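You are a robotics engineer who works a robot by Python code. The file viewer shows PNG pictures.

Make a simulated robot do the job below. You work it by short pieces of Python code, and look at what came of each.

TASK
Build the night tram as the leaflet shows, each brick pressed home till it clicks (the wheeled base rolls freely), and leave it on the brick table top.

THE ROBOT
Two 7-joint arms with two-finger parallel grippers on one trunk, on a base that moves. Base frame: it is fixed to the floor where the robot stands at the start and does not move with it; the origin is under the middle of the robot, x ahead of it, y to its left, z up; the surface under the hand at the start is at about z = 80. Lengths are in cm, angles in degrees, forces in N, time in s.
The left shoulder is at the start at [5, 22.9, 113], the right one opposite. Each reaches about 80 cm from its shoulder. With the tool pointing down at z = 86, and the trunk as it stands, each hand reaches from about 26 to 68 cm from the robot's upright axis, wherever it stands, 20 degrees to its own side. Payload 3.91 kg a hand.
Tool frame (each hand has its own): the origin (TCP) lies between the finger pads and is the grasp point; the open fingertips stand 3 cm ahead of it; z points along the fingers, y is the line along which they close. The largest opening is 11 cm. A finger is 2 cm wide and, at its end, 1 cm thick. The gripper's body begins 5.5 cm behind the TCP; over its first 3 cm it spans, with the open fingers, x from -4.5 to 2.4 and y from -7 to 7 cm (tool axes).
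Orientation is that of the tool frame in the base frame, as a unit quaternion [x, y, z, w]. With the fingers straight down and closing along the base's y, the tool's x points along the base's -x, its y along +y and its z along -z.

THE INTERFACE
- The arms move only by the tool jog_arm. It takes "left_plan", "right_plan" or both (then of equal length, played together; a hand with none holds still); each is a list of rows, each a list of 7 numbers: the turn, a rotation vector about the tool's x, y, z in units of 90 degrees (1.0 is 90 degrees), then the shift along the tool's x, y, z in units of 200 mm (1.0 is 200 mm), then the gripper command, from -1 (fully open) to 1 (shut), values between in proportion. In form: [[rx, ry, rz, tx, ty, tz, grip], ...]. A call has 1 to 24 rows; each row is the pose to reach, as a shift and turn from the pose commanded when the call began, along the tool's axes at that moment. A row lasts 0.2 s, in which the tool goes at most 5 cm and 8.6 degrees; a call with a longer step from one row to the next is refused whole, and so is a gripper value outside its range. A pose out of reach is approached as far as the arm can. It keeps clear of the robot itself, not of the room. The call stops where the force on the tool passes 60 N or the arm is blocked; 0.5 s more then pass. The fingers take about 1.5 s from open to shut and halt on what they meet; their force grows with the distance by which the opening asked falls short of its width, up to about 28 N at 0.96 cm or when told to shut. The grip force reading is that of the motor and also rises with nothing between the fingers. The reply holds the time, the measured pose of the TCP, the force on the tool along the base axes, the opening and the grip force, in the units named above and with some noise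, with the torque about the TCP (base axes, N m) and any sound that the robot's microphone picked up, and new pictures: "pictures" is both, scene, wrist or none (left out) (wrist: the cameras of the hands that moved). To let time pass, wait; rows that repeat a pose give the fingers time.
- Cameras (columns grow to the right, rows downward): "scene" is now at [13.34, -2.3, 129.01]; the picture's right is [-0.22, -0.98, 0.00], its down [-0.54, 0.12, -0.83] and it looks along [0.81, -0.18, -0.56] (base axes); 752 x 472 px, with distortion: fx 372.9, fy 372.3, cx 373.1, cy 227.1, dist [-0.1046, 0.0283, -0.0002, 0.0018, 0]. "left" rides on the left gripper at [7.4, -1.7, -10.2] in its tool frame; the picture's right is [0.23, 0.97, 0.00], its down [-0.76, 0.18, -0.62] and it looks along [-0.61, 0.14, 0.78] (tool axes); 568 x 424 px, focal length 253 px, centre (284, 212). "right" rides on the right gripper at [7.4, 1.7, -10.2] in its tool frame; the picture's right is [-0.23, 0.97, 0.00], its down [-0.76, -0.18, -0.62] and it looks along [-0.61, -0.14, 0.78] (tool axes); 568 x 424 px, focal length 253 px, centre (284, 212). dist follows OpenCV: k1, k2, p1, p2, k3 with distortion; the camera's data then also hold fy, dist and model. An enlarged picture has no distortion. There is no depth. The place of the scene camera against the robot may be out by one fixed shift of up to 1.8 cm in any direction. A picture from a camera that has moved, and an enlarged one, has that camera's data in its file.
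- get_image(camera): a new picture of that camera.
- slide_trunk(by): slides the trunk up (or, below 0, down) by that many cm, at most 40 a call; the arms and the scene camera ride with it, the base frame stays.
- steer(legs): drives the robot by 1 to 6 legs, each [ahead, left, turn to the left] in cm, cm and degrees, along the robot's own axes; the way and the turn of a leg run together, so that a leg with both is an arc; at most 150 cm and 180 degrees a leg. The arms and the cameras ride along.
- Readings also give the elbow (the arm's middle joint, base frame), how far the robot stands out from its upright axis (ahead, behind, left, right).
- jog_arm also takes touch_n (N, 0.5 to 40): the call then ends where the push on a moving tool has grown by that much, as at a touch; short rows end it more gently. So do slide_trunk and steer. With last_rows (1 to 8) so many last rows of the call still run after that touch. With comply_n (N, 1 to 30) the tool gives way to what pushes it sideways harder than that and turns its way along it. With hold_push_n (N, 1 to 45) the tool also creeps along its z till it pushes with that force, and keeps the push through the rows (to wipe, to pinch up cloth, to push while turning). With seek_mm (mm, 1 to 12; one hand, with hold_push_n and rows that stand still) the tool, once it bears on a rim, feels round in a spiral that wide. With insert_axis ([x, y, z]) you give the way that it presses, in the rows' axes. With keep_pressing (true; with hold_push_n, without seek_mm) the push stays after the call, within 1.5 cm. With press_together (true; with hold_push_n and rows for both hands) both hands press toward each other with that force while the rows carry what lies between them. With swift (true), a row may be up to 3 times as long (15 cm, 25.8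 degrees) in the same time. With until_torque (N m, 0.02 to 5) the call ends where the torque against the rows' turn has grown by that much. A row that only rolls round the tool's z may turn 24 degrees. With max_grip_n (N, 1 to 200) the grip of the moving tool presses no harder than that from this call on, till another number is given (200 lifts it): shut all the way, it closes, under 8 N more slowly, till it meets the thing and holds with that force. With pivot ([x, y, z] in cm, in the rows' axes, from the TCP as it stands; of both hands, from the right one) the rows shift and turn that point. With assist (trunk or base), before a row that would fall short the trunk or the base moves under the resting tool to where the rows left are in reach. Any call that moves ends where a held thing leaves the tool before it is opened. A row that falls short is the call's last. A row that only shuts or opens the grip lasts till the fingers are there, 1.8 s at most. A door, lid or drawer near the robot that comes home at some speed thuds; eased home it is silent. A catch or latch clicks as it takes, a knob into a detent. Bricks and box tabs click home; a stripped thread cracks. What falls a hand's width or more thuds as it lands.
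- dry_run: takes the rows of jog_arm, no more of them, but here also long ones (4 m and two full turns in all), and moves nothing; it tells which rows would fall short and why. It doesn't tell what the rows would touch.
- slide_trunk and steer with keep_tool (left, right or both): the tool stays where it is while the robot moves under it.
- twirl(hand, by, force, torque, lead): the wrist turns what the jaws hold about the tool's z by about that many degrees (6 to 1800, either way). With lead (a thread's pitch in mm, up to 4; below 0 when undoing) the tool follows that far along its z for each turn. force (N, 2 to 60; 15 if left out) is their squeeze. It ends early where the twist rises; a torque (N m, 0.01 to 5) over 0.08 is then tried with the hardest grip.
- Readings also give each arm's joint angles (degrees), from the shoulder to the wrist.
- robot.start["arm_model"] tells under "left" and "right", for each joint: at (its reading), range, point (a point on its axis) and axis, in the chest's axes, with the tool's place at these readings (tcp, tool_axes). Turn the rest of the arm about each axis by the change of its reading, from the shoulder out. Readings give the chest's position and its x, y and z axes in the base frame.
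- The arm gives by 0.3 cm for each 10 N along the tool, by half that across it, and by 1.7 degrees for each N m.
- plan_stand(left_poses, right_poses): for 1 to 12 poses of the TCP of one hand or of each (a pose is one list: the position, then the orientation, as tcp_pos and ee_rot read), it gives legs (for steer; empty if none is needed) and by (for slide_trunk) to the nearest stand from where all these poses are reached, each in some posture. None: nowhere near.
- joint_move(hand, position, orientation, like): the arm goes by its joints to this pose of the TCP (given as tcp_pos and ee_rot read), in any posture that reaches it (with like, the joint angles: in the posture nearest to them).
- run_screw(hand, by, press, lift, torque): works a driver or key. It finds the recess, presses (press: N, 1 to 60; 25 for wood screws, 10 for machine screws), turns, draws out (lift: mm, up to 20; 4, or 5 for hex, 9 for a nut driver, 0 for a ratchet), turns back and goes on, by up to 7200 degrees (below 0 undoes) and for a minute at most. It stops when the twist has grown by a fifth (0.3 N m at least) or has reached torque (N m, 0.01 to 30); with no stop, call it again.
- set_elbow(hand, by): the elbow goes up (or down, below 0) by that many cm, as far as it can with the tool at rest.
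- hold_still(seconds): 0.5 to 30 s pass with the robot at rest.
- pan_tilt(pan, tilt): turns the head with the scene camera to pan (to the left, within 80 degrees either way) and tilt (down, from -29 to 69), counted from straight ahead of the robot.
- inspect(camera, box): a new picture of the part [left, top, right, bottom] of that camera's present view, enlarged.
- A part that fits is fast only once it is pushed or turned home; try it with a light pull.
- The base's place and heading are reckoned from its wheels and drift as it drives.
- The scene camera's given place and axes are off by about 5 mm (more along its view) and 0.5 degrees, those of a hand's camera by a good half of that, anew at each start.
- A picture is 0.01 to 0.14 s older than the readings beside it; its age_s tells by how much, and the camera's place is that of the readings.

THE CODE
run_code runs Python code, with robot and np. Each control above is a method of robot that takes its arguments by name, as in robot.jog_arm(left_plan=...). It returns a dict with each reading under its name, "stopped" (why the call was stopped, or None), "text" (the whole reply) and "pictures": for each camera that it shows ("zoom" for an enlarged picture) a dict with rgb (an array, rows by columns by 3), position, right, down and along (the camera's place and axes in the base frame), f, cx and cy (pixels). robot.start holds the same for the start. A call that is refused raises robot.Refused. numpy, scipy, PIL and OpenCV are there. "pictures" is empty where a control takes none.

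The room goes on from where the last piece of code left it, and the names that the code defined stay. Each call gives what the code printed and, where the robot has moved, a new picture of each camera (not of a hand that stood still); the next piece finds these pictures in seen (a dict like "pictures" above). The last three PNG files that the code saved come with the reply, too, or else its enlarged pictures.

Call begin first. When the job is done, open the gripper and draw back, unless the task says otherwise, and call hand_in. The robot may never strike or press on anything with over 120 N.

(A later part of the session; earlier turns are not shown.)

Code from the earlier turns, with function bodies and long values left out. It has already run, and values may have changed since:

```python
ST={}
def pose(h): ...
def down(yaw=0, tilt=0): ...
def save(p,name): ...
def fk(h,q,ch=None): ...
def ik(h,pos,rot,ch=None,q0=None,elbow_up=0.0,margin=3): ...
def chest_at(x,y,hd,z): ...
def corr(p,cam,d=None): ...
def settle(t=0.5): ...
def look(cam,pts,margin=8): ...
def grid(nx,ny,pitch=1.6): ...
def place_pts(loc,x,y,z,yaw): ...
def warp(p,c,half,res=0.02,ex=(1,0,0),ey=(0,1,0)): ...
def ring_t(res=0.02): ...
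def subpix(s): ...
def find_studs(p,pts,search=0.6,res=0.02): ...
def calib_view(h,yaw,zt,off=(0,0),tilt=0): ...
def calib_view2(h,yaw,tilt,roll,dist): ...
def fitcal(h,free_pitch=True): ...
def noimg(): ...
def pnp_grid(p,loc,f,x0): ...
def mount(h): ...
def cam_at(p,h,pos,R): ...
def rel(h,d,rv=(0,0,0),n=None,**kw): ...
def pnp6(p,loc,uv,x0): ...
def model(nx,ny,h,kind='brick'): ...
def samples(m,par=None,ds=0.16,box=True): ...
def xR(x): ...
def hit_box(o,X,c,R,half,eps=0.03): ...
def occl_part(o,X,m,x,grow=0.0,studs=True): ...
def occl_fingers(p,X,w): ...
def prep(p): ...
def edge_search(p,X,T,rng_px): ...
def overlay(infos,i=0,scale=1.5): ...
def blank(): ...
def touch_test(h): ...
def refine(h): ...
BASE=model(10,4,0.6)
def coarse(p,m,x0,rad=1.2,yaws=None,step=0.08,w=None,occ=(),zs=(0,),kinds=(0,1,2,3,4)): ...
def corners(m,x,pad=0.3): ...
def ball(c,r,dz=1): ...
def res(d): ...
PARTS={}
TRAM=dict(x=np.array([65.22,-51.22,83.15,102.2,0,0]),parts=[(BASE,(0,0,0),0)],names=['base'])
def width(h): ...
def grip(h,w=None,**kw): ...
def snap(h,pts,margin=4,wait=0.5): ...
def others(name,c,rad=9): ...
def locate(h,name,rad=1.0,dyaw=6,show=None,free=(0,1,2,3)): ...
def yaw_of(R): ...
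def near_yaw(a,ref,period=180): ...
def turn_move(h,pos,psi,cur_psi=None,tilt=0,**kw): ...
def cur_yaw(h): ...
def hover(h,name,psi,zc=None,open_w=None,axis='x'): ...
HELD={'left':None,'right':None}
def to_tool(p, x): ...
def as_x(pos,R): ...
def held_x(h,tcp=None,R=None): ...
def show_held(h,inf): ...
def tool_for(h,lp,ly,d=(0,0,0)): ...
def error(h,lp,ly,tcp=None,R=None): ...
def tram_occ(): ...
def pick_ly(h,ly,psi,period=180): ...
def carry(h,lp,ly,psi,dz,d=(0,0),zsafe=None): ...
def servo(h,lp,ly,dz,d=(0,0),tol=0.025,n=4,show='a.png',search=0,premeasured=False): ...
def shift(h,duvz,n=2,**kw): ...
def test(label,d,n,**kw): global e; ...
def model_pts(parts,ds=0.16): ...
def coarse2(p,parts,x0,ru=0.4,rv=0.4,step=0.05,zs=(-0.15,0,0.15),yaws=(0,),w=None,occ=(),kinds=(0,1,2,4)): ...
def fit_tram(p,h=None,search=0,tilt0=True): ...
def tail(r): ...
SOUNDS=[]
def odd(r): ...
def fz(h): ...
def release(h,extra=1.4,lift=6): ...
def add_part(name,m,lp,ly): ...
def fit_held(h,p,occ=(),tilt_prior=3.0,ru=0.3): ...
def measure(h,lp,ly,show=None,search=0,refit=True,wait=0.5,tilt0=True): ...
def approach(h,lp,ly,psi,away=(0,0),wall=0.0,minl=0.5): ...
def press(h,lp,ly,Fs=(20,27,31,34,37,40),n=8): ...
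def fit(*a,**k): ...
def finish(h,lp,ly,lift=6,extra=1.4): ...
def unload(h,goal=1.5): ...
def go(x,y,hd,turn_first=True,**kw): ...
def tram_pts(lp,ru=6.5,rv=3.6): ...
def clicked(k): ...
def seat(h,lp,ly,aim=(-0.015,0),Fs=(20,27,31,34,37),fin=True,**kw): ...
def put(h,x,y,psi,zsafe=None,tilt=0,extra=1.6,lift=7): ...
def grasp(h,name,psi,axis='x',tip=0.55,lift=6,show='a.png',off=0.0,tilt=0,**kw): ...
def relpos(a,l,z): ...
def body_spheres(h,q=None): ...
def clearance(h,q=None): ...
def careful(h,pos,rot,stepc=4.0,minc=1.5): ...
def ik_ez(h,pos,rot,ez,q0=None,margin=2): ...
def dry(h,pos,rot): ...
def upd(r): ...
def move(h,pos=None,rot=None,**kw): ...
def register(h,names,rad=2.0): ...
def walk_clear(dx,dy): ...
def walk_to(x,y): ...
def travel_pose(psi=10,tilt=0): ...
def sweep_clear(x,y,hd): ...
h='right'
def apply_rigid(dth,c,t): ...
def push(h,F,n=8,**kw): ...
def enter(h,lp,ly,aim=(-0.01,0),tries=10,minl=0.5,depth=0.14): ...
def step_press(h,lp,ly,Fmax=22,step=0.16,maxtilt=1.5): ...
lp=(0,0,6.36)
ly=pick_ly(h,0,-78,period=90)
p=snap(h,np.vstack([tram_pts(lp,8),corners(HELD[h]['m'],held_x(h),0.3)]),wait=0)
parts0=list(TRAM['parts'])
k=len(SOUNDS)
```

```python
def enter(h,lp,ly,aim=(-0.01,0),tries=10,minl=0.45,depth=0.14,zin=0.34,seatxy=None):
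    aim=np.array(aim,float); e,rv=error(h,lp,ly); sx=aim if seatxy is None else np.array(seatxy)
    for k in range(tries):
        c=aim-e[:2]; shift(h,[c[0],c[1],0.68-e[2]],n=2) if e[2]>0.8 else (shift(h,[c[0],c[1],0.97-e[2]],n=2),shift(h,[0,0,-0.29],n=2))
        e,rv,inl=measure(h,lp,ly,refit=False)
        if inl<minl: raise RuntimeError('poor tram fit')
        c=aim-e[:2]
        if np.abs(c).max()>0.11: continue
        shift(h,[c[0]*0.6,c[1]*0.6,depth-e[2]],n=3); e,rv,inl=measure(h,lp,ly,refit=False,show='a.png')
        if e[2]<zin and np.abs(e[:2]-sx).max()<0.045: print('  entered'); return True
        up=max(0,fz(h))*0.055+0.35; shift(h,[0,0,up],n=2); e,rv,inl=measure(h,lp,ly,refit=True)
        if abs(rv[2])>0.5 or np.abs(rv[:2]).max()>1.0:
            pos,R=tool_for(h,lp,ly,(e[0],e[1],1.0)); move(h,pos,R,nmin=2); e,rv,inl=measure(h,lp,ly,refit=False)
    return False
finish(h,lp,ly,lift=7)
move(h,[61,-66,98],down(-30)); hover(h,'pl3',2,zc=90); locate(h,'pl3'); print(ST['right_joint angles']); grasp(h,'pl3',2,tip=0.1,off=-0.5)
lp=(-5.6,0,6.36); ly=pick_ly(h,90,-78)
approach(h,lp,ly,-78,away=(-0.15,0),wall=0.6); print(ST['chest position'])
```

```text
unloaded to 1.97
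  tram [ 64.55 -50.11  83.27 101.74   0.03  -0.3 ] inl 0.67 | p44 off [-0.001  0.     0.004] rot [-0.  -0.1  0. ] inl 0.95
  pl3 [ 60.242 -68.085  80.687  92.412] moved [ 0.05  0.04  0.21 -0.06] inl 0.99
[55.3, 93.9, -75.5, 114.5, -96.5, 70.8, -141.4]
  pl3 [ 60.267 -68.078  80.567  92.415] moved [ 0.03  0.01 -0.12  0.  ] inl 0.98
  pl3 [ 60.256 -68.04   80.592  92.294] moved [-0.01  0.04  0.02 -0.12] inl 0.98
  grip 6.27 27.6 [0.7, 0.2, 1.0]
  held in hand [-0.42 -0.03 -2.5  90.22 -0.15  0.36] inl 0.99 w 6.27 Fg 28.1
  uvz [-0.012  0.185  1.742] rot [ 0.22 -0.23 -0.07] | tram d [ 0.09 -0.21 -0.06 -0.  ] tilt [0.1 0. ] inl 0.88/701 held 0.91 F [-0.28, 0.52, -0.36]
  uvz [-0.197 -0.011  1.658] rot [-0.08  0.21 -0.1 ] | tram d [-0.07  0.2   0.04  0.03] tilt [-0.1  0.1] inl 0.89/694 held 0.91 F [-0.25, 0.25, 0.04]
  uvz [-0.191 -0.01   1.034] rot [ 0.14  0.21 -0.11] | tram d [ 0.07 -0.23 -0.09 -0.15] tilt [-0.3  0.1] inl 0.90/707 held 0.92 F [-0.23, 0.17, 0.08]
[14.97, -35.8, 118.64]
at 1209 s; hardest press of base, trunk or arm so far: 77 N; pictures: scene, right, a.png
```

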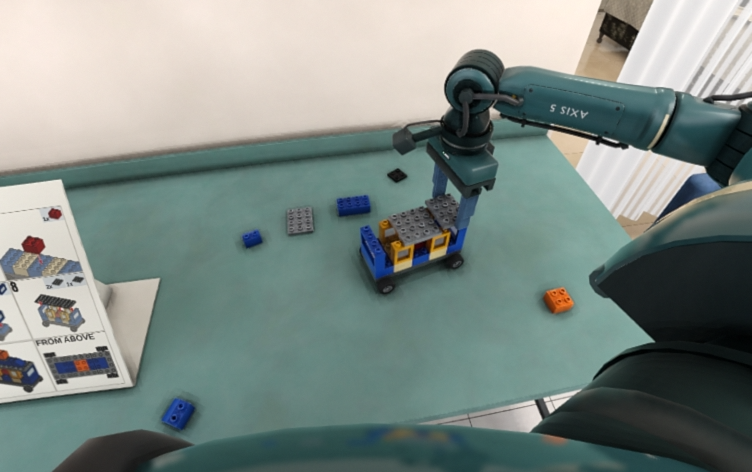

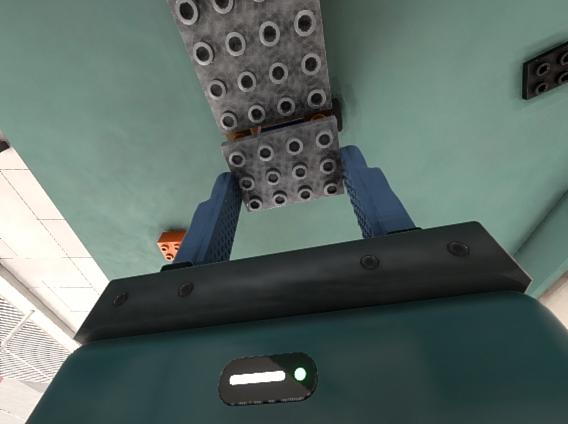

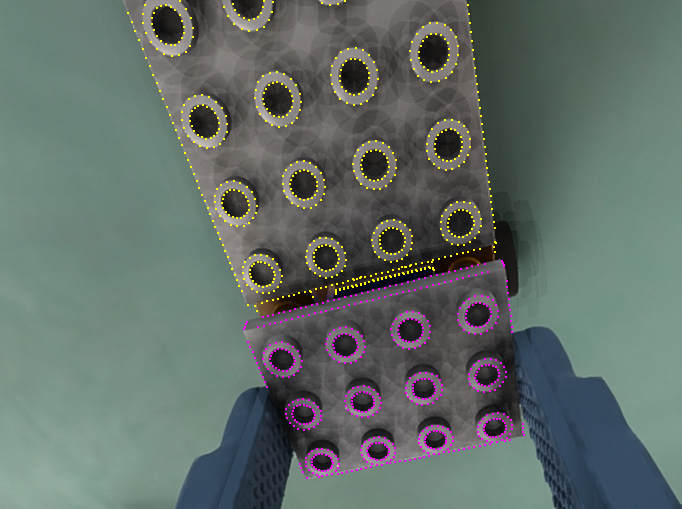

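```python
def step_press(h,lp,ly,Fmax=22,step=0.16,maxtilt=1.5,refit=False):
    k=len(SOUNDS)
    for i in range(16):
        shift(h,[0,0,-step],n=2); e,rv,inl=measure(h,lp,ly,refit=refit,show='a.png'); F=fz(h)
        if clicked(k): return True
        if np.abs(TRAM['x'][4:]).max()>maxtilt or inl<0.45 or np.abs(rv).max()>2.5: print('tilting?'); return False
        if F>Fmax: return False
    return False
k=len(SOUNDS)
if enter(h,lp,ly,aim=(-0.03,0),depth=0.2,zin=0.375,seatxy=(-0.015,0)):
    c=clicked(k) or step_press(h,lp,ly,step=0.2,Fmax=26,refit=True); print(c)
```

```text
uvz [0.031 0.006 0.705] rot [ 0.1   0.58 -0.09] | tram d [-0.02  0.13  0.09 -0.02] tilt [-0.2 -0.2] inl 0.98/573 held 0.96 F [0.24, -0.24, 0.0]
  uvz [-0.024 -0.004  0.345] rot [0.05 0.65 0.08] | tram d [-0.01  0.13 -0.08 -0.17] tilt [-0.2 -0.3] inl 0.97/567 held 0.93 F [0.45, 0.07, 2.51]
  entered
  uvz [-0.029 -0.     0.305] rot [0.09 0.56 0.02] | tram d [-0.01  0.01 -0.    0.01] tilt [-0.1 -0.3] inl 0.97/578 held 0.94 F [-0.66, -0.33, 6.6]
  uvz [-0.029 -0.002  0.286] rot [0.03 0.56 0.03] | tram d [0.01 0.02 0.   0.  ] tilt [-0.2 -0.2] inl 0.96/573 held 0.94 F [-1.18, -0.42, 9.91]
  uvz [-0.026 -0.004  0.27 ] rot [-0.16  0.52  0.05] | tram d [ 0.08 -0.1  -0.04  0.15] tilt [-0.1 -0.2] inl 0.96/584 held 0.92 F [-0.46, -0.01, 11.99]
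  uvz [-0.03  -0.002  0.04 ] rot [-0.12  0.54  0.02] | tram d [-0.19  0.02  0.1   0.01] tilt [-0.2 -0.3] inl 0.97/578 held 0.91 F [-1.58, -0.22, 13.71]
  **  heard: click
  uvz [-0.026 -0.003 -0.002] rot [-0.07  0.47  0.04] | tram d [ 0.02 -0.06 -0.02 -0.  ] tilt [-0.2 -0.2] inl 0.96/581 held 0.89 F [-1.24, 0.1, 15.71]
True
at 1218 s; hardest press of base, trunk or arm so far: 77 N; pictures: scene, right, a.png
```

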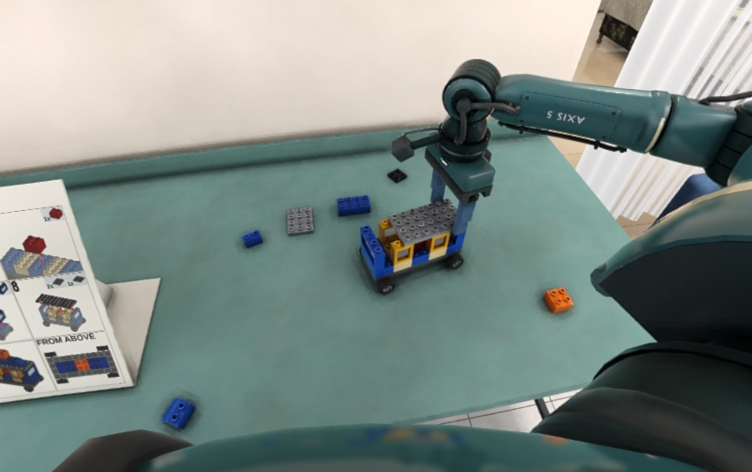

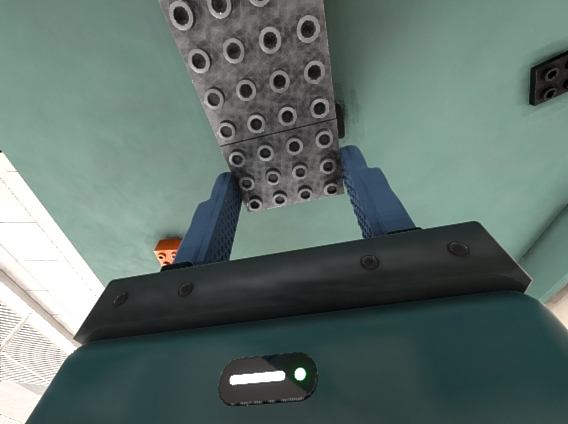

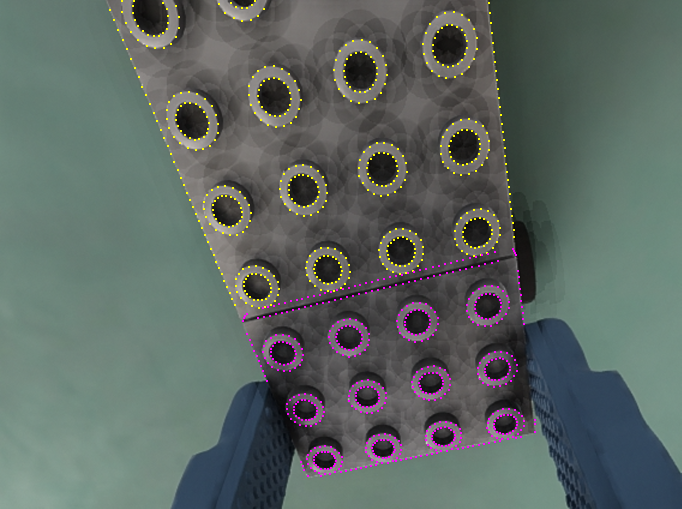

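```python
finish(h,lp,ly,lift=7)
move(h,[72,-38,99],down(-90)); hover(h,'pl2',-90,zc=90); locate(h,'pl2'); print(ST['right_joint angles']); grasp(h,'pl2',-90,tip=0.1,off=-0.5)
lp=(5.6,0,6.36); ly=pick_ly(h,90,-258)
move(h,[72,-36,96]); approach(h,lp,ly,-258,away=(0.15,0),wall=0.6); print(ST['chest position'],ST['right_joint angles'])
```

```text
unloaded to 1.94
  tram [ 64.69 -50.29  83.2  101.63  -0.06  -0.04] inl 0.93 | pl3 off [ 0.001 -0.001  0.005] rot [-0.1  0.  -0. ] inl 0.98
  pl2 [ 77.719 -31.494  80.404  -0.402] moved [-0.17  0.08  0.03  0.05] inl 0.99
[72.4, 17.2, -71.4, 50.3, -111.2, 89.1, -40.0]
  pl2 [ 77.774 -31.661  80.588  -0.407] moved [ 0.06 -0.17  0.18 -0.01] inl 0.99
  pl2 [ 77.805 -31.604  80.565  -0.408] moved [ 0.03  0.06 -0.02 -0.  ] inl 0.98
  grip 6.26 27.8 [-0.2, -0.4, -0.5]
  held in hand [-0.58 -0.03 -2.48 90.06  0.04 -0.12] inl 0.96 w 6.26 Fg 28.0
right at [ 72.1  -36.22  95.46] err 0.59 cm 0.1 deg F [ 0.3 -0.3 -0.3]
  uvz [ 0.073 -0.021  1.873] rot [ 0.32 -0.09  0.17] | tram d [0.02 0.09 0.   0.03] tilt [-0.2 -0.2] inl 0.87/709 held 0.90 F [0.48, 0.15, -0.21]
  uvz [0.191 0.028 1.674] rot [-0.2   0.07 -0.35] | tram d [-0.03 -0.02  0.03 -0.05] tilt [-0.3 -0. ] inl 0.87/707 held 0.90 F [-0.03, 0.03, -0.07]
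  uvz [ 0.083 -0.022  1.061] rot [-0.21  0.3   0.14] | tram d [ 0.    0.15 -0.   -0.08] tilt [-0.2 -0.3] inl 0.91/659 held 0.95 F [-0.3, 0.39, -0.36]
[14.97, -35.92, 118.77] [56.0, 50.7, -59.6, 109.7, -109.2, 99.0, 149.1]
at 1245 s; hardest press of base, trunk or arm so far: 77 N; pictures: scene, right, a.png
```

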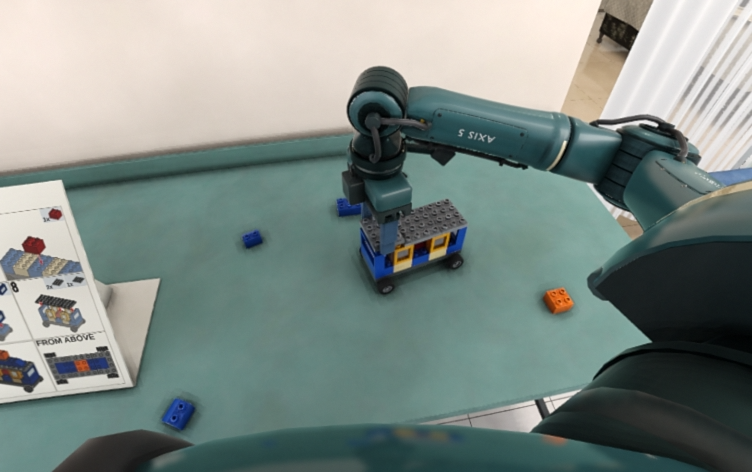

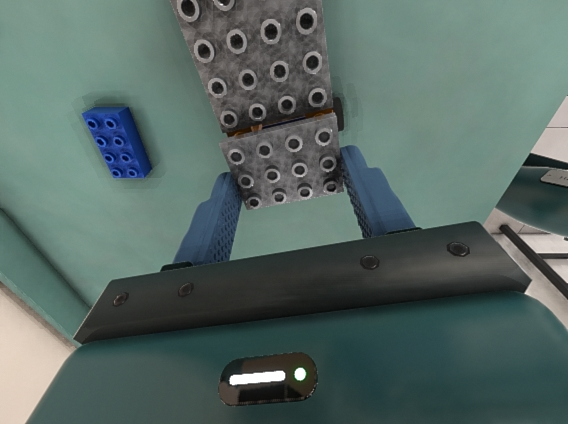

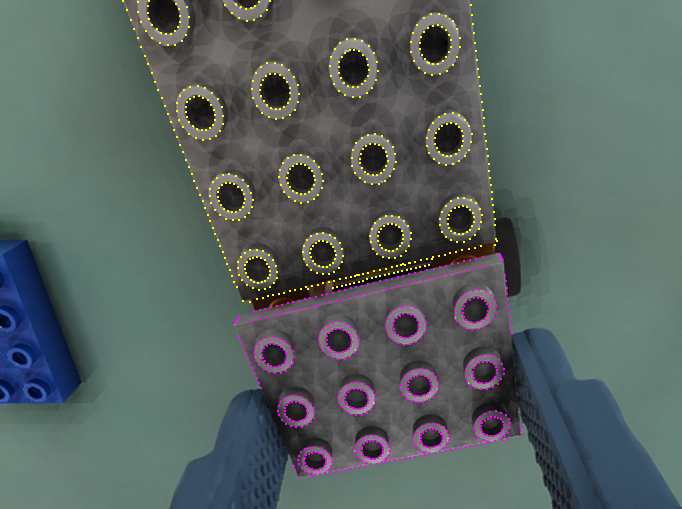

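```python
k=len(SOUNDS); c=False
if enter(h,lp,ly,aim=(0.035,0),depth=0.2,zin=0.375,seatxy=(0.025,0)):
    c=clicked(k) or step_press(h,lp,ly,step=0.2,Fmax=26,refit=True); print(c)
if c:
    finish(h,lp,ly,lift=7)
    turn_move(h,[74,-42,100],-110); turn_move(h,[78,-42,97],0); settle(); p=look('scene',ball(TRAM['x'][:3]+[0,0,2],8,4),2); save(p,'b.png')
    hover(h,'blueD',0,zc=90); locate(h,'blueD'); grasp(h,'blueD',0,tip=1.0)
```

```text
uvz [ 0.071 -0.026  0.721] rot [-0.23 -0.04  0.15] | tram d [-0.04 -0.09 -0.05 -0.02] tilt [-0.2 -0. ] inl 0.94/607 held 0.97 F [0.15, -0.21, 0.36]
  uvz [ 0.032 -0.001  0.319] rot [-0.2  -0.01  0.13] | tram d [0.09 0.01 0.01 0.02] tilt [-0.2 -0. ] inl 0.93/570 held 0.96 F [-0.62, -0.34, 2.93]
  entered
  uvz [ 0.039 -0.002  0.274] rot [-0.37 -0.08  0.1 ] | tram d [ 0.01 -0.05  0.01  0.01] tilt [-0.2 -0. ] inl 0.94/567 held 0.96 F [0.05, 0.08, 6.39]
  uvz [ 0.038 -0.001  0.258] rot [-0.36 -0.08  0.11] | tram d [-0.06 -0.   -0.03  0.  ] tilt [-0.1  0.1] inl 0.94/571 held 0.94 F [-1.14, -0.54, 10.46]
  uvz [0.035 0.    0.114] rot [-0.46 -0.12  0.11] | tram d [ 0.01  0.09 -0.06 -0.01] tilt [-0.2  0. ] inl 0.93/577 held 0.92 F [-0.91, -0.34, 11.78]
  uvz [0.031 0.001 0.01 ] rot [-0.51 -0.13  0.12] | tram d [-0.03 -0.03  0.06 -0.  ] tilt [-0.1  0.1] inl 0.94/567 held 0.91 F [-0.51, -0.3, 12.08]
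  uvz [ 0.031 -0.002 -0.004] rot [-0.38 -0.08  0.1 ] | tram d [ 0.02 -0.    0.01  0.02] tilt [-0.3  0. ] inl 0.94/571 held 0.92 F [-1.08, -0.07, 16.03]
  uvz [ 0.032  0.002 -0.   ] rot [-0.3  -0.26  0.12] | tram d [ 0.02  0.03 -0.01  0.14] tilt [-0.3  0.1] inl 0.94/573 held 0.92 F [-1.27, -0.19, 19.84]
  uvz [ 0.03   0.001 -0.015] rot [-0.22 -0.2   0.13] | tram d [-0.04  0.13  0.02 -0.01] tilt [-0.2  0.1] inl 0.94/580 held 0.92 F [-1.18, -0.56, 23.67]
  **  heard: click
  uvz [ 0.028  0.001 -0.031] rot [ 0.09 -0.2   0.12] | tram d [-0.02  0.06 -0.01 -0.14] tilt [-0.2  0. ] inl 0.94/577 held 0.92 F [-1.66, -0.14, 25.64]
True
   unloaded to 1.63
  tram [ 64.78 -50.11  83.21 101.74  -0.25   0.04] inl 0.93 | pl2 off [ 0.005 -0.    -0.012] rot [ 0.2 -0.1  0.1] inl 0.98
  blueD [ 79.401 -42.468  81.781  89.177] moved [-0.04  0.12  0.5   0.  ] inl 0.99
  blueD [ 79.359 -42.437  81.865  89.278] moved [-0.04  0.03  0.08  0.1 ] inl 0.99
  blueD [ 79.404 -42.301  81.838  89.167] moved [ 0.04  0.14 -0.03 -0.11] inl 0.98
  grip 6.25 28.0 [0.8, -0.2, 0.2]
  held in hand [-0.1  -0.03 -2.1  90.09 -0.25 -0.18] inl 0.95 w 6.25 Fg 27.8
at 1281 s; hardest press of base, trunk or arm so far: 77 N; pictures: scene, right, b.png, a.png
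```

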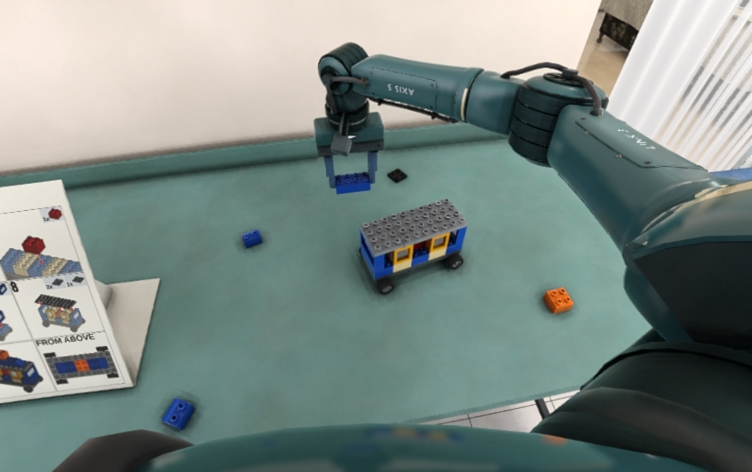

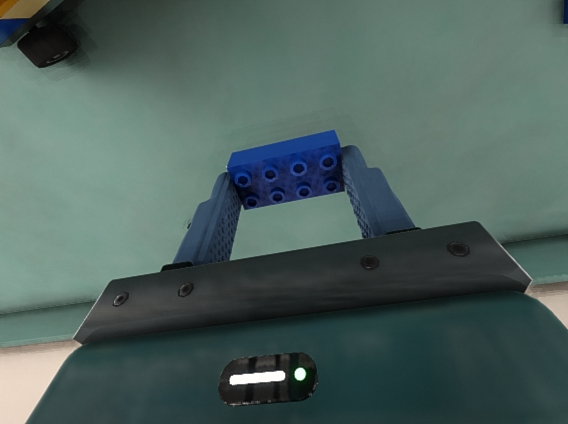

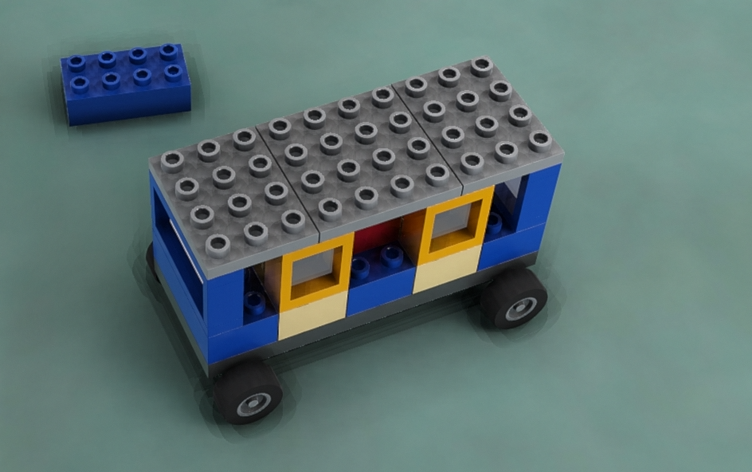

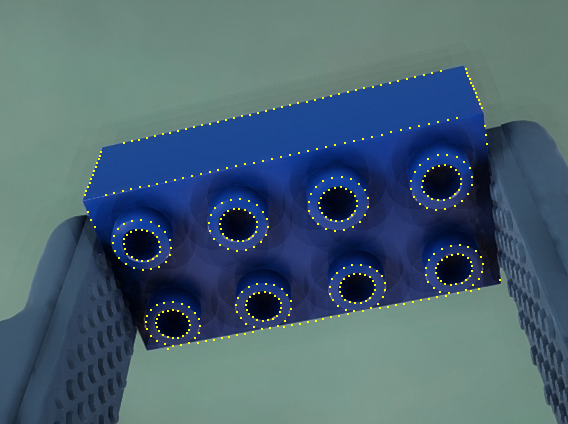

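```python
lp=(0,0,8.28); ly=pick_ly(h,0,12)
approach(h,lp,ly,12); print(ST['chest position'],ST['right_joint angles'])
k=len(SOUNDS); c=False
if enter(h,lp,ly,aim=(0,-0.03),depth=0.15,zin=0.355):
    c=clicked(k) or press(h,lp,ly,Fs=(20,27,31)); e,rv,inl=measure(h,lp,ly,show='a.png'); c=clicked(k); print(c)
if c: finish(h,lp,ly,lift=6)
```

```text
uvz [-0.025 -0.125  1.859] rot [-0.05 -0.12  0.18] | tram d [-0.06 -0.04  0.05 -0.08] tilt [-0.1  0.1] inl 0.78/1579 held 0.90 F [-0.16, -0.12, 0.26]
  uvz [0.069 0.063 1.129] rot [-0.06 -0.11  0.17] | tram d [-0.03 -0.04 -0.05  0.01] tilt [-0.1  0.1] inl 0.79/1435 held 0.91 F [-0.26, 0.06, -0.05]
[15.08, -35.85, 118.78] [71.0, 63.5, -76.2, 110.3, -99.3, 89.9, -126.8]
  uvz [ 0.033 -0.035  0.648] rot [-0.05 -0.1   0.17] | tram d [-0.01 -0.01 -0.1   0.01] tilt [-0.1  0.1] inl 0.78/1442 held 0.90 F [0.45, -0.14, -0.27]
  uvz [-0.017 -0.143  0.37 ] rot [-0.02 -0.17  0.18] | tram d [-0.03  0.03  0.02 -0.01] tilt [-0.1  0.1] inl 0.78/1434 held 0.90 F [0.13, 0.0, 4.47]
  uvz [-0.072 -0.127  0.73 ] rot [-0.04 -0.07  0.14] | tram d [-0.02 -0.1  -0.07  0.01] tilt [-0.1  0.1] inl 0.78/1454 held 0.90 F [-0.58, -0.24, 0.18]
  uvz [0.114 0.009 0.691] rot [-0.02 -0.05  0.13] | tram d [0.05 0.11 0.12 0.01] tilt [-0.1 -0.1] inl 0.78/1425 held 0.89 F [0.0, -0.04, -0.15]
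  uvz [-0.096 -0.08   0.68 ] rot [-0.02 -0.06  0.14] | tram d [-0.14 -0.03 -0.05 -0.01] tilt [-0.1 -0. ] inl 0.77/1432 held 0.90 F [0.05, -0.05, 0.09]
  uvz [-0.007 -0.035  0.311] rot [-0.1  -0.05 -0.  ] | tram d [0.15 0.14 0.08 0.14] tilt [-0.1 -0. ] inl 0.76/1418 held 0.90 F [0.03, -0.46, 3.34]
  entered
  push 20 -> [64.74, -50.01, 93.85] [-3.0, 0.3, 19.6]
  **  heard: click
  push 27 -> [64.8, -50.04, 93.5] [-3.8, -0.9, 27.0]
  uvz [-0.008 -0.045 -0.036] rot [-0.5  -0.11  0.02] | tram d [ 0.02 -0.03 -0.02 -0.03] tilt [-0.2  0. ] inl 0.77/1438 held 0.86 F [-4.11, -0.67, 26.18]
True
   unloaded to 1.84
  tram [ 64.66 -50.3   83.06 101.67  -0.08   0.06] inl 0.78 | blueD off [-0.001  0.002  0.007] rot [-0.3 -0.3  0.1] inl 0.89
at 1306 s; hardest press of base, trunk or arm so far: 77 N; pictures: scene, right, a.png
```

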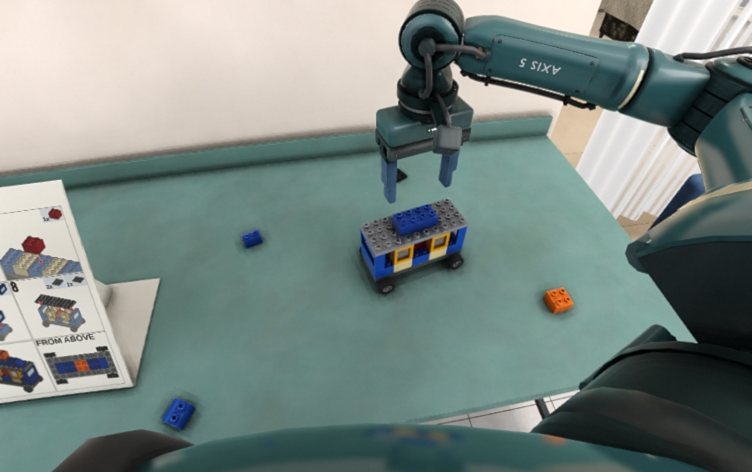

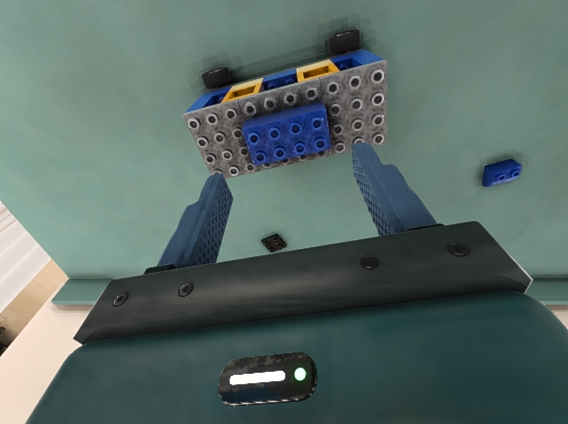

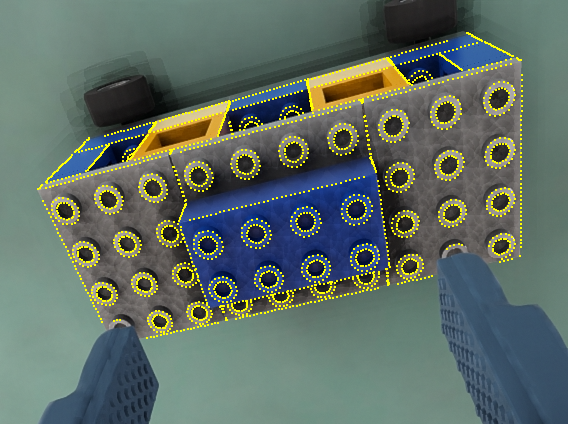

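```python
print(pose('left')[0]); hd=ST['robot x, y, heading'][2]; tgt=relpos(22,46,106); print(tgt,dry('left',tgt,down(hd+40)))
move('left',tgt,down(hd+40)); print(ST['left_joint angles'],ST['left_elbow'],ST['chest position'])
h='right'; x=PARTS['slA'][1]; print(x,ik(h,np.r_[x[:2],84],down(61.5)))
careful(h,[50,-28,98],down(50),minc=3); grip(h,5.6); careful(h,[x[0],x[1],90],down(61.5),minc=3)
xx,inf=locate(h,'slA',rad=1.5,show='a.png')
```

```text
[ 36.92  -0.58 106.36]
[ 20.727  15.226 106.   ] every row is in reach
[84.6, 117.4, -73.6, 129.6, -80.5, 97.1, -126.6] [-8.86, 10.15, 120.92] [15.07, -35.87, 119.19]
[ 44.894 -12.977  81.92   61.04 ] (array([  65.   ,   -5.561,  -93.137,   80.642, -114.509,   85.59 , -134.507]), np.float64(6.576442660403698e-05))
  at [ 49.95 -28.3   98.2 ] elbow [57.68, -56.93, 112.4] {'leaf': (19.7, 'hand'), 'part': (61.1, 'hand'), 'wall': (33.1, 'upper')} [75.9, 24.5, -79.5, 115.7, -99.5, 99.3, -122.1]
  at [ 44.97 -12.91  90.03] elbow [53.25, -41.92, 109.53] {'leaf': (7.8, 'hand'), 'part': (46.5, 'hand'), 'wall': (38.4, 'upper')} [71.6, -5.0, -89.7, 85.3, -108.1, 90.4, -132.0]
  slA [ 44.876 -12.834  81.867  61.323] moved [-0.02  0.14 -0.05  0.28] inl 0.85
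at 1319 s; hardest press of base, trunk or arm so far: 77 N; pictures: scene, right, left, a.png
```

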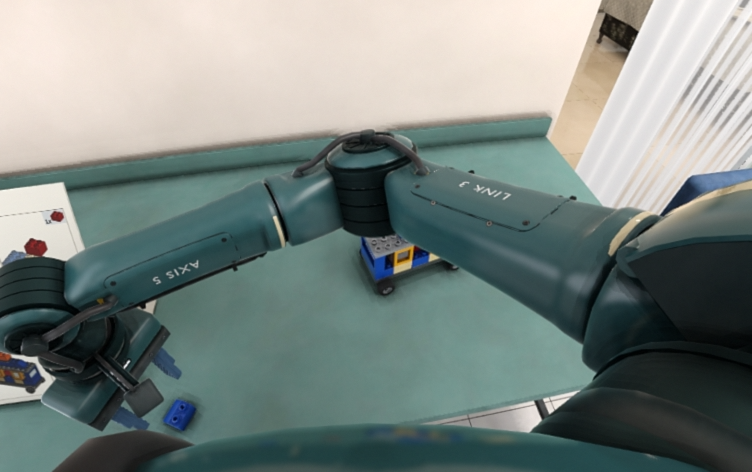

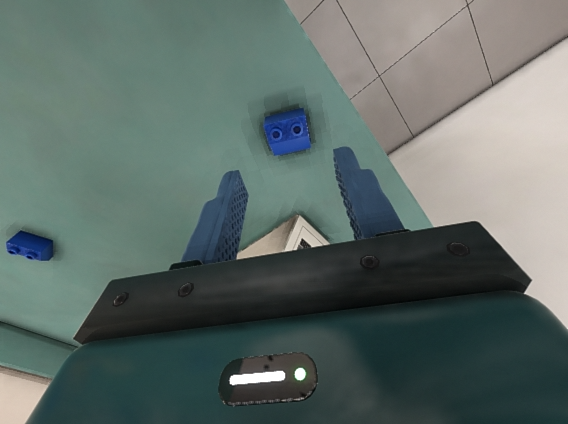

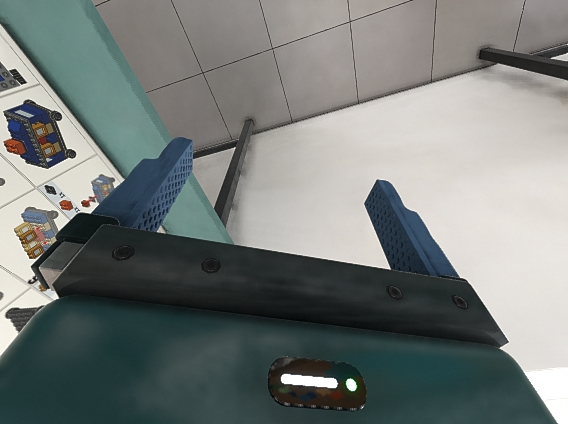

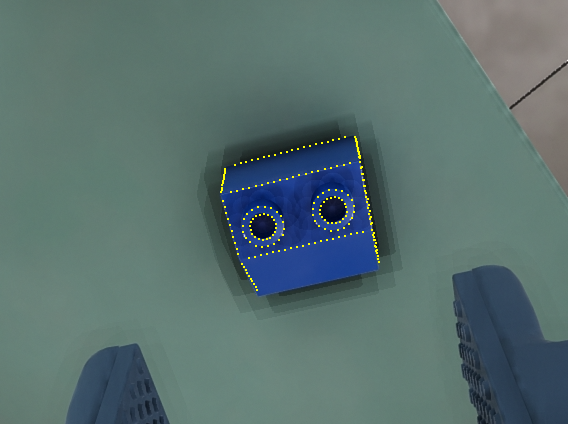

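```python
grasp(h,'slA',61,axis='y',tip=0.95,lift=7); print(ST['right_elbow'])
careful(h,[50,-28,98],down(30),minc=3)
lp=(-4.8,0,8.28); ly=180; print(yaw_of(tool_for(h,lp,ly)[1]))
approach(h,lp,ly,-78,away=(-0.22,0),wall=1.92); print(ST['chest position'],ST['right_joint angles'])
```

```text
slA [ 44.869 -12.924  81.847  61.436] moved [-0.01 -0.09 -0.02  0.11] inl 0.91
  slA [ 45.023 -12.728  81.9    61.546] moved [0.15 0.2  0.05 0.11] inl 0.85
  grip 3.03 28.0 [-0.7, -0.7, -0.6]
  held in hand [ 0.07 -0.03 -2.02  0.16  0.05 -0.06] inl 0.88 w 3.03 Fg 28.0
[53.35, -41.78, 109.78]
  at [ 50.04 -28.08  98.06] elbow [57.64, -56.64, 113.2] {'leaf': (18.0, 'hand'), 'part': (59.9, 'hand'), 'wall': (32.9, 'upper')} [77.8, 24.0, -81.4, 115.3, -98.6, 98.3, -100.8]
-78.4840479157838
  uvz [-0.222 -0.008  2.943] rot [-0.14  0.08  0.41] | tram d [0.03 0.06 0.11 0.22] tilt [ 0.  -0.1] inl 0.77/1013 held 0.91 F [-0.32, -0.05, -0.11]
  uvz [-0.227 -0.009  2.956] rot [ 0.34 -0.15 -0.15] | tram d [ 0.02  0.   -0.01 -0.17] tilt [-0.  -0.1] inl 0.74/1020 held 0.91 F [-0.16, -0.3, -0.04]
  uvz [-0.286 -0.001  1.135] rot [-0.09  0.1  -0.16] | tram d [-0.14  0.03  0.    0.01] tilt [0.1 0.1] inl 0.74/933 held 0.80 F [0.17, 0.14, -0.22]
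[15.1, -35.87, 119.41] [67.2, 70.4, -73.5, 108.6, -98.7, 87.5, -44.9]
at 1340 s; hardest press of base, trunk or arm so far: 77 N; pictures: scene, right, a.png
```

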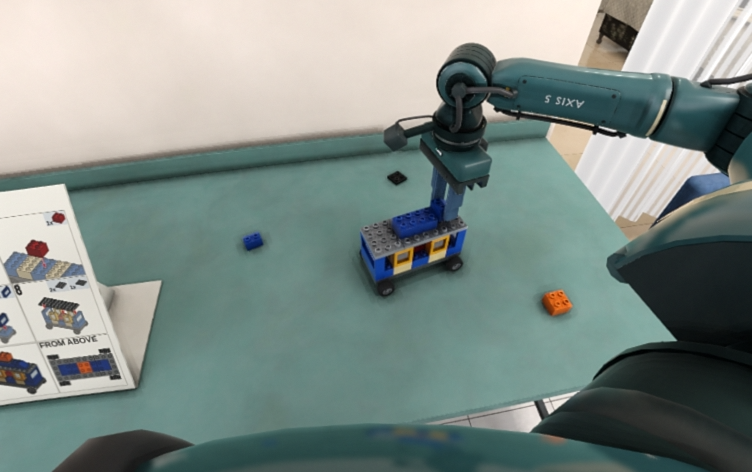

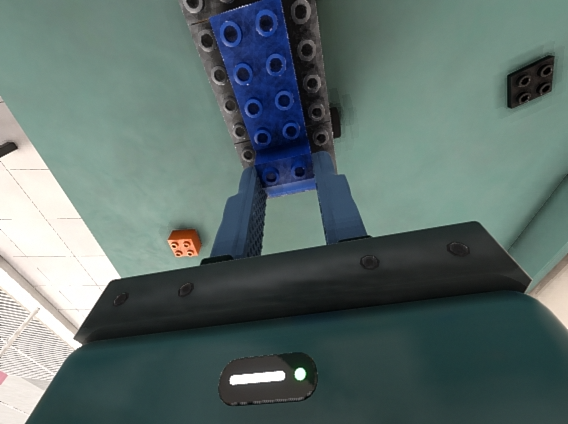

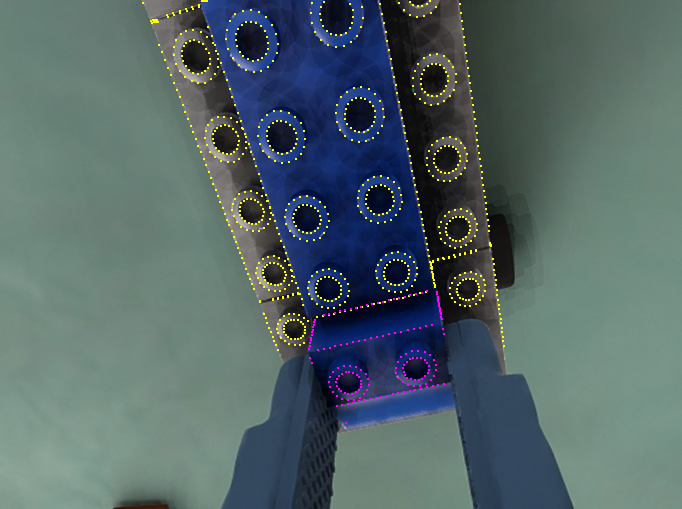

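```python
_fh=fit_held
def fit_held(h,p,occ=None,tilt_prior=3.0,ru=0.3):
    near=np.linalg.norm(p['tcp'][:2]-TRAM['x'][:2])<10
    return _fh(h,p,occ=tram_occ()[-6:] if near else (),tilt_prior=0.8 if near else tilt_prior,ru=ru)
k=len(SOUNDS); c=False
if enter(h,lp,ly,aim=(-0.035,0),depth=0.16,zin=0.35):
    c=clicked(k) or step_press(h,lp,ly,step=0.2,Fmax=22); print(c)
if c: finish(h,lp,ly,lift=6,extra=1.2)
```

```text
uvz [-0.05   0.033  0.748] rot [-0.08  0.15 -0.11] | tram d [ 0.08 -0.09  0.   -0.05] tilt [ 0.1 -0. ] inl 0.74/963 held 0.73 F [0.2, -0.09, -0.1]
  uvz [-0.081  0.015  0.24 ] rot [-0.01  0.05 -0.17] | tram d [-0.04  0.05 -0.02  0.23] tilt [ 0.1 -0.1] inl 0.71/977 held 0.76 F [-1.71, -0.42, 2.91]
  uvz [-0.06  -0.061  0.61 ] rot [-0.1   0.63 -0.54] | tram d [-0.09  0.04  0.06 -0.07] tilt [ 0.2 -0.1] inl 0.71/943 held 0.84 F [-0.14, 0.25, -0.07]
  uvz [-0.078 -0.07   0.982] rot [-0.25  0.22 -0.07] | tram d [ 0.18 -0.12  0.02  0.01] tilt [-0.1 -0.2] inl 0.73/969 held 0.82 F [-0.2, 0.11, -0.19]
  uvz [-0.089  0.028  0.771] rot [-0.24  0.2  -0.07] | tram d [-0.05  0.15  0.05 -0.  ] tilt [-0.1 -0.1] inl 0.78/936 held 0.85 F [-0.01, -0.36, 0.09]
  uvz [-0.073  0.012  0.287] rot [-0.32  0.2  -0.01] | tram d [ 0.04  0.12  0.06 -0.05] tilt [-0.1 -0. ] inl 0.76/955 held 0.76 F [-0.08, -0.32, 3.92]
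  entered
  uvz [-0.073  0.008  0.261] rot [-0.22  0.2   0.01] | tram d [-0.   -0.01 -0.   -0.02] tilt [ 0.  -0.1] inl 0.76/976 held 0.83 F [-2.56, -0.42, 6.29]
  uvz [-0.07   0.009  0.195] rot [-0.47  0.14 -0.02] | tram d [-0.12  0.03 -0.07  0.03] tilt [ 0.1 -0.2] inl 0.76/969 held 0.76 F [-0.43, -0.56, 10.26]
  uvz [-0.068  0.009 -0.013] rot [-0.4   0.14 -0.04] | tram d [ 0.03 -0.07 -0.05  0.02] tilt [ 0.  -0.2] inl 0.77/970 held 0.77 F [-1.26, -0.43, 9.86]
  uvz [-0.067  0.01  -0.02 ] rot [-0.34  0.19 -0.07] | tram d [-0.01  0.02 -0.01  0.03] tilt [ 0.  -0.1] inl 0.79/958 held 0.73 F [-1.97, -0.54, 14.26]
  uvz [-0.07   0.01  -0.026] rot [-0.24  0.29 -0.04] | tram d [ 0.02 -0.05  0.01 -0.03] tilt [ 0.  -0.2] inl 0.80/960 held 0.82 F [-2.82, -0.27, 15.98]
  uvz [-0.067  0.008 -0.026] rot [-0.22  0.33 -0.05] | tram d [-0.01  0.13 -0.14  0.01] tilt [ 0. -0.] inl 0.81/933 held 0.82 F [-3.23, -0.77, 20.25]
  **  heard: click
  uvz [-0.055 -0.001 -0.069] rot [-0.33  0.35 -0.07] | tram d [-0.03  0.02  0.    0.02] tilt [ 0.1 -0.1] inl 0.79/958 held 0.78 F [-3.8, -1.06, 23.97]
True
   unloaded to 2.15
  tram [ 64.64 -50.08  83.31 101.86  -0.05  -0.18] inl 0.76 | slA off [ 0.118 -0.026  0.27 ] rot [-0.1 -0.3 -0.2] inl 0.94
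at 1361 s; hardest press of base, trunk or arm so far: 77 N; pictures: scene, right, a.png
```

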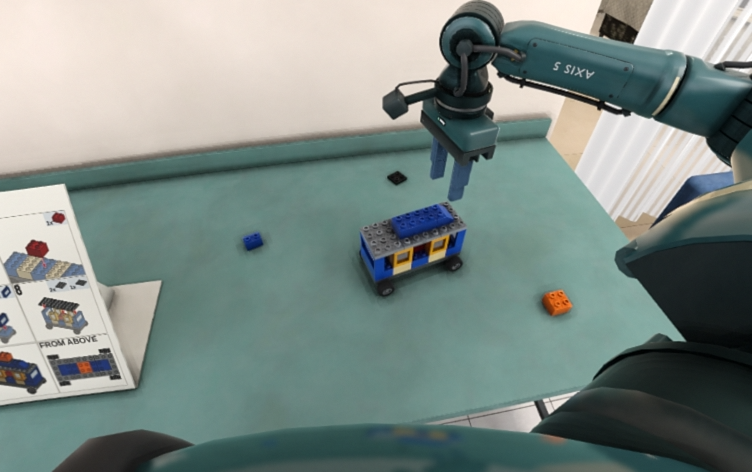

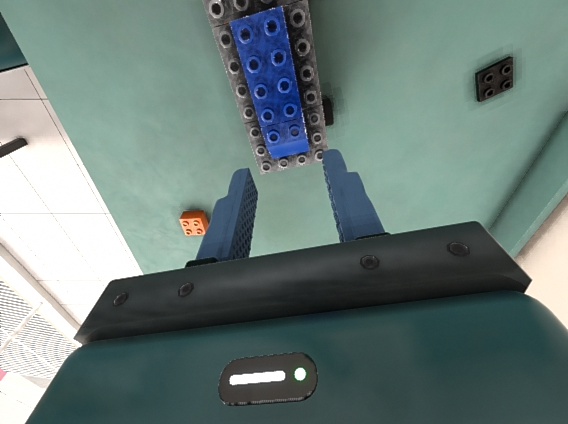

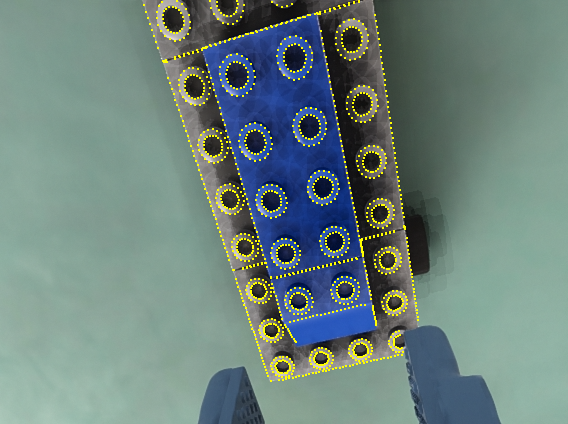

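```python
move(h,[66,-45,104],down(-30))
r=upd(robot.slide_trunk(by=117.0-ST['chest position'][2])); x0,y0,h0=ST['robot x, y, heading']; go(x0+4.3,y0+1,h0); print(ST['chest position'],pose(h)[0])
move(h,[74,-28,99],down(10)); hover(h,'slB',18,zc=90,axis='y'); locate(h,'slB',rad=1.2); print(ST['right_joint angles'],clearance(h))
grasp(h,'slB',18,axis='y',tip=0.95,lift=7)
lp=(4.8,0,8.28); ly=0; print(yaw_of(tool_for(h,lp,ly)[1]))
move(h,[74,-30,99]); turn_move(h,[70,-38,99.5],-120)
approach(h,lp,ly,-258,away=(0.22,0),wall=1.92); print(ST['chest position'],ST['right_joint angles'])
```

```text
at [19.04, -34.93, 19.4] None
[19.17, -34.73, 116.99] [ 70.14 -44.2  100.91]
  slB [ 74.987 -22.305  81.778  18.081] moved [-0.07  0.23  0.55  0.21] inl 0.88
[76.7, 12.8, -81.1, 61.5, -104.3, 88.4, -130.6] {'leaf': (12.4, 'hand'), 'part': (54.3, 'hand'), 'wall': (18.2, 'hand')}
  slB [ 74.993 -22.433  81.795  18.162] moved [ 0.01 -0.13  0.02  0.08] inl 0.93
  slB [ 75.061 -22.373  81.727  18.012] moved [ 0.07  0.06 -0.07 -0.15] inl 0.90
  grip 3.08 27.7 [-0.4, -1.3, 0.8]
  held in hand [-0.01 -0.03 -2.02  0.03  0.04 -0.83] inl 0.84 w 3.08 Fg 28.3
-258.16985476767945
  uvz [ 0.15  -0.083  3.168] rot [-0.01 -0.16  0.07] | tram d [ 0.08  0.   -0.06  0.13] tilt [-0.2 -0.1] inl 0.75/1019 held 0.93 F [0.2, 0.12, -0.09]
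  uvz [0.293 0.013 2.963] rot [-0.02 -0.13  0.06] | tram d [ 0.07 -0.2  -0.16  0.  ] tilt [-0.2 -0.2] inl 0.76/995 held 0.93 F [0.12, -0.04, 0.12]
  uvz [ 0.188 -0.04   1.09 ] rot [-0.29  0.41  0.05] | tram d [-0.08  0.14  0.09 -0.08] tilt [-0.1 -0.2] inl 0.74/962 held 0.76 F [-0.21, -0.17, 0.0]
[19.31, -34.79, 116.77] [66.6, 59.1, -68.9, 120.8, -100.3, 97.6, 156.1]
at 1391 s; hardest press of base, trunk or arm so far: 77 N; pictures: scene, right, left, a.png
```

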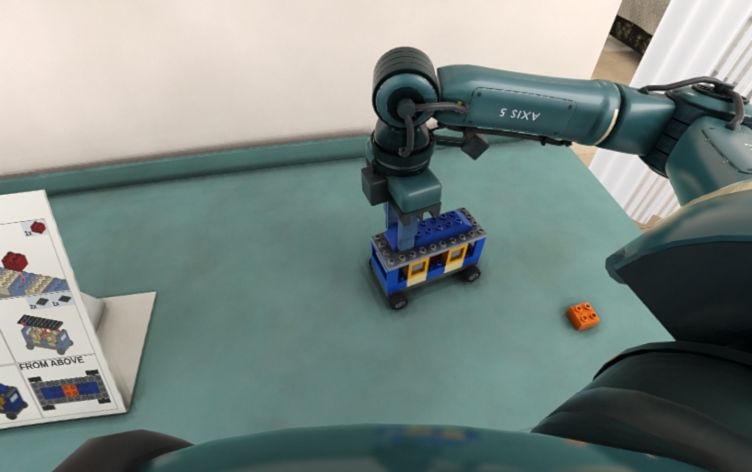

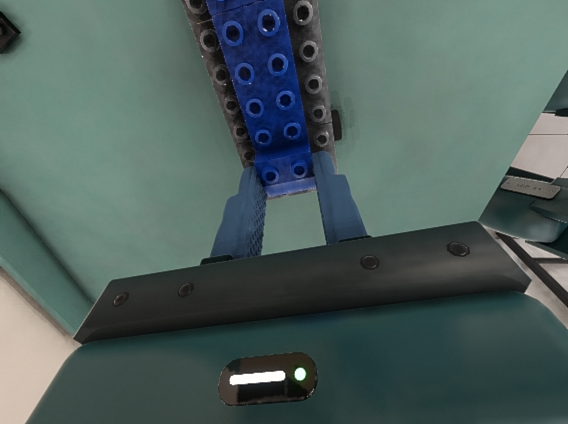

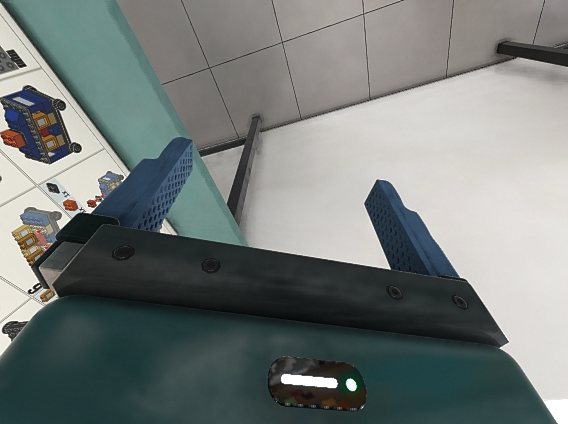

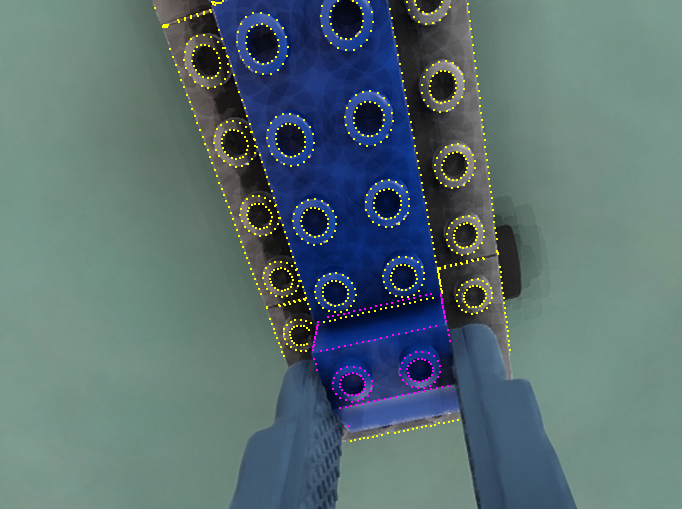

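```python
k=len(SOUNDS); c=False
if enter(h,lp,ly,aim=(0.055,0),depth=0.16,zin=0.345):
    c=clicked(k) or step_press(h,lp,ly,step=0.2,Fmax=25); print(c)
if c: finish(h,lp,ly,lift=6,extra=1.2)
```

```text
uvz [0.044 0.127 0.623] rot [-0.28  0.36  0.06] | tram d [-0.02  0.14  0.1  -0.01] tilt [-0. -0.] inl 0.70/949 held 0.78 F [-0.06, 0.25, -0.06]
  uvz [ 0.104 -0.063  0.637] rot [-0.29  0.31  0.05] | tram d [-0.05 -0.1  -0.04  0.01] tilt [-0.  0.] inl 0.73/950 held 0.82 F [0.14, 0.0, -0.26]
  uvz [ 0.079 -0.026  0.257] rot [-0.32  0.32 -0.07] | tram d [ 0.05 -0.01  0.04  0.05] tilt [-0.  0.] inl 0.74/970 held 0.75 F [0.99, 0.26, 0.42]
  entered
  uvz [ 0.077 -0.03   0.238] rot [-0.3   0.33 -0.07] | tram d [-0.09  0.01 -0.03  0.  ] tilt [-0.  0.] inl 0.74/971 held 0.81 F [0.43, 0.47, 2.29]
  uvz [ 0.079 -0.03   0.193] rot [-0.22  0.27 -0.03] | tram d [ 0.02  0.05 -0.    0.12] tilt [-0.1 -0.1] inl 0.73/979 held 0.77 F [-1.86, -0.01, 7.87]
  uvz [ 0.079 -0.03   0.036] rot [-0.42  0.28 -0.04] | tram d [0.06 0.22 0.11 0.01] tilt [-0.1 -0.1] inl 0.74/1011 held 0.76 F [0.07, -0.11, 9.12]
  **  heard: click
  uvz [ 0.078 -0.032 -0.086] rot [-0.43  0.26 -0.07] | tram d [-0.05 -0.13 -0.05  0.03] tilt [-0.1 -0. ] inl 0.77/961 held 0.74 F [-0.79, -0.29, 9.86]
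True
   unloaded to 2.68
  tram [ 64.71 -50.08  83.23 102.1   -0.22   0.21] inl 0.74 | slB off [-0.023  0.001  0.127] rot [ 0.2  0.4 -0. ] inl 0.93
at 1405 s; hardest press of base, trunk or arm so far: 77 N; pictures: scene, right, a.png
```

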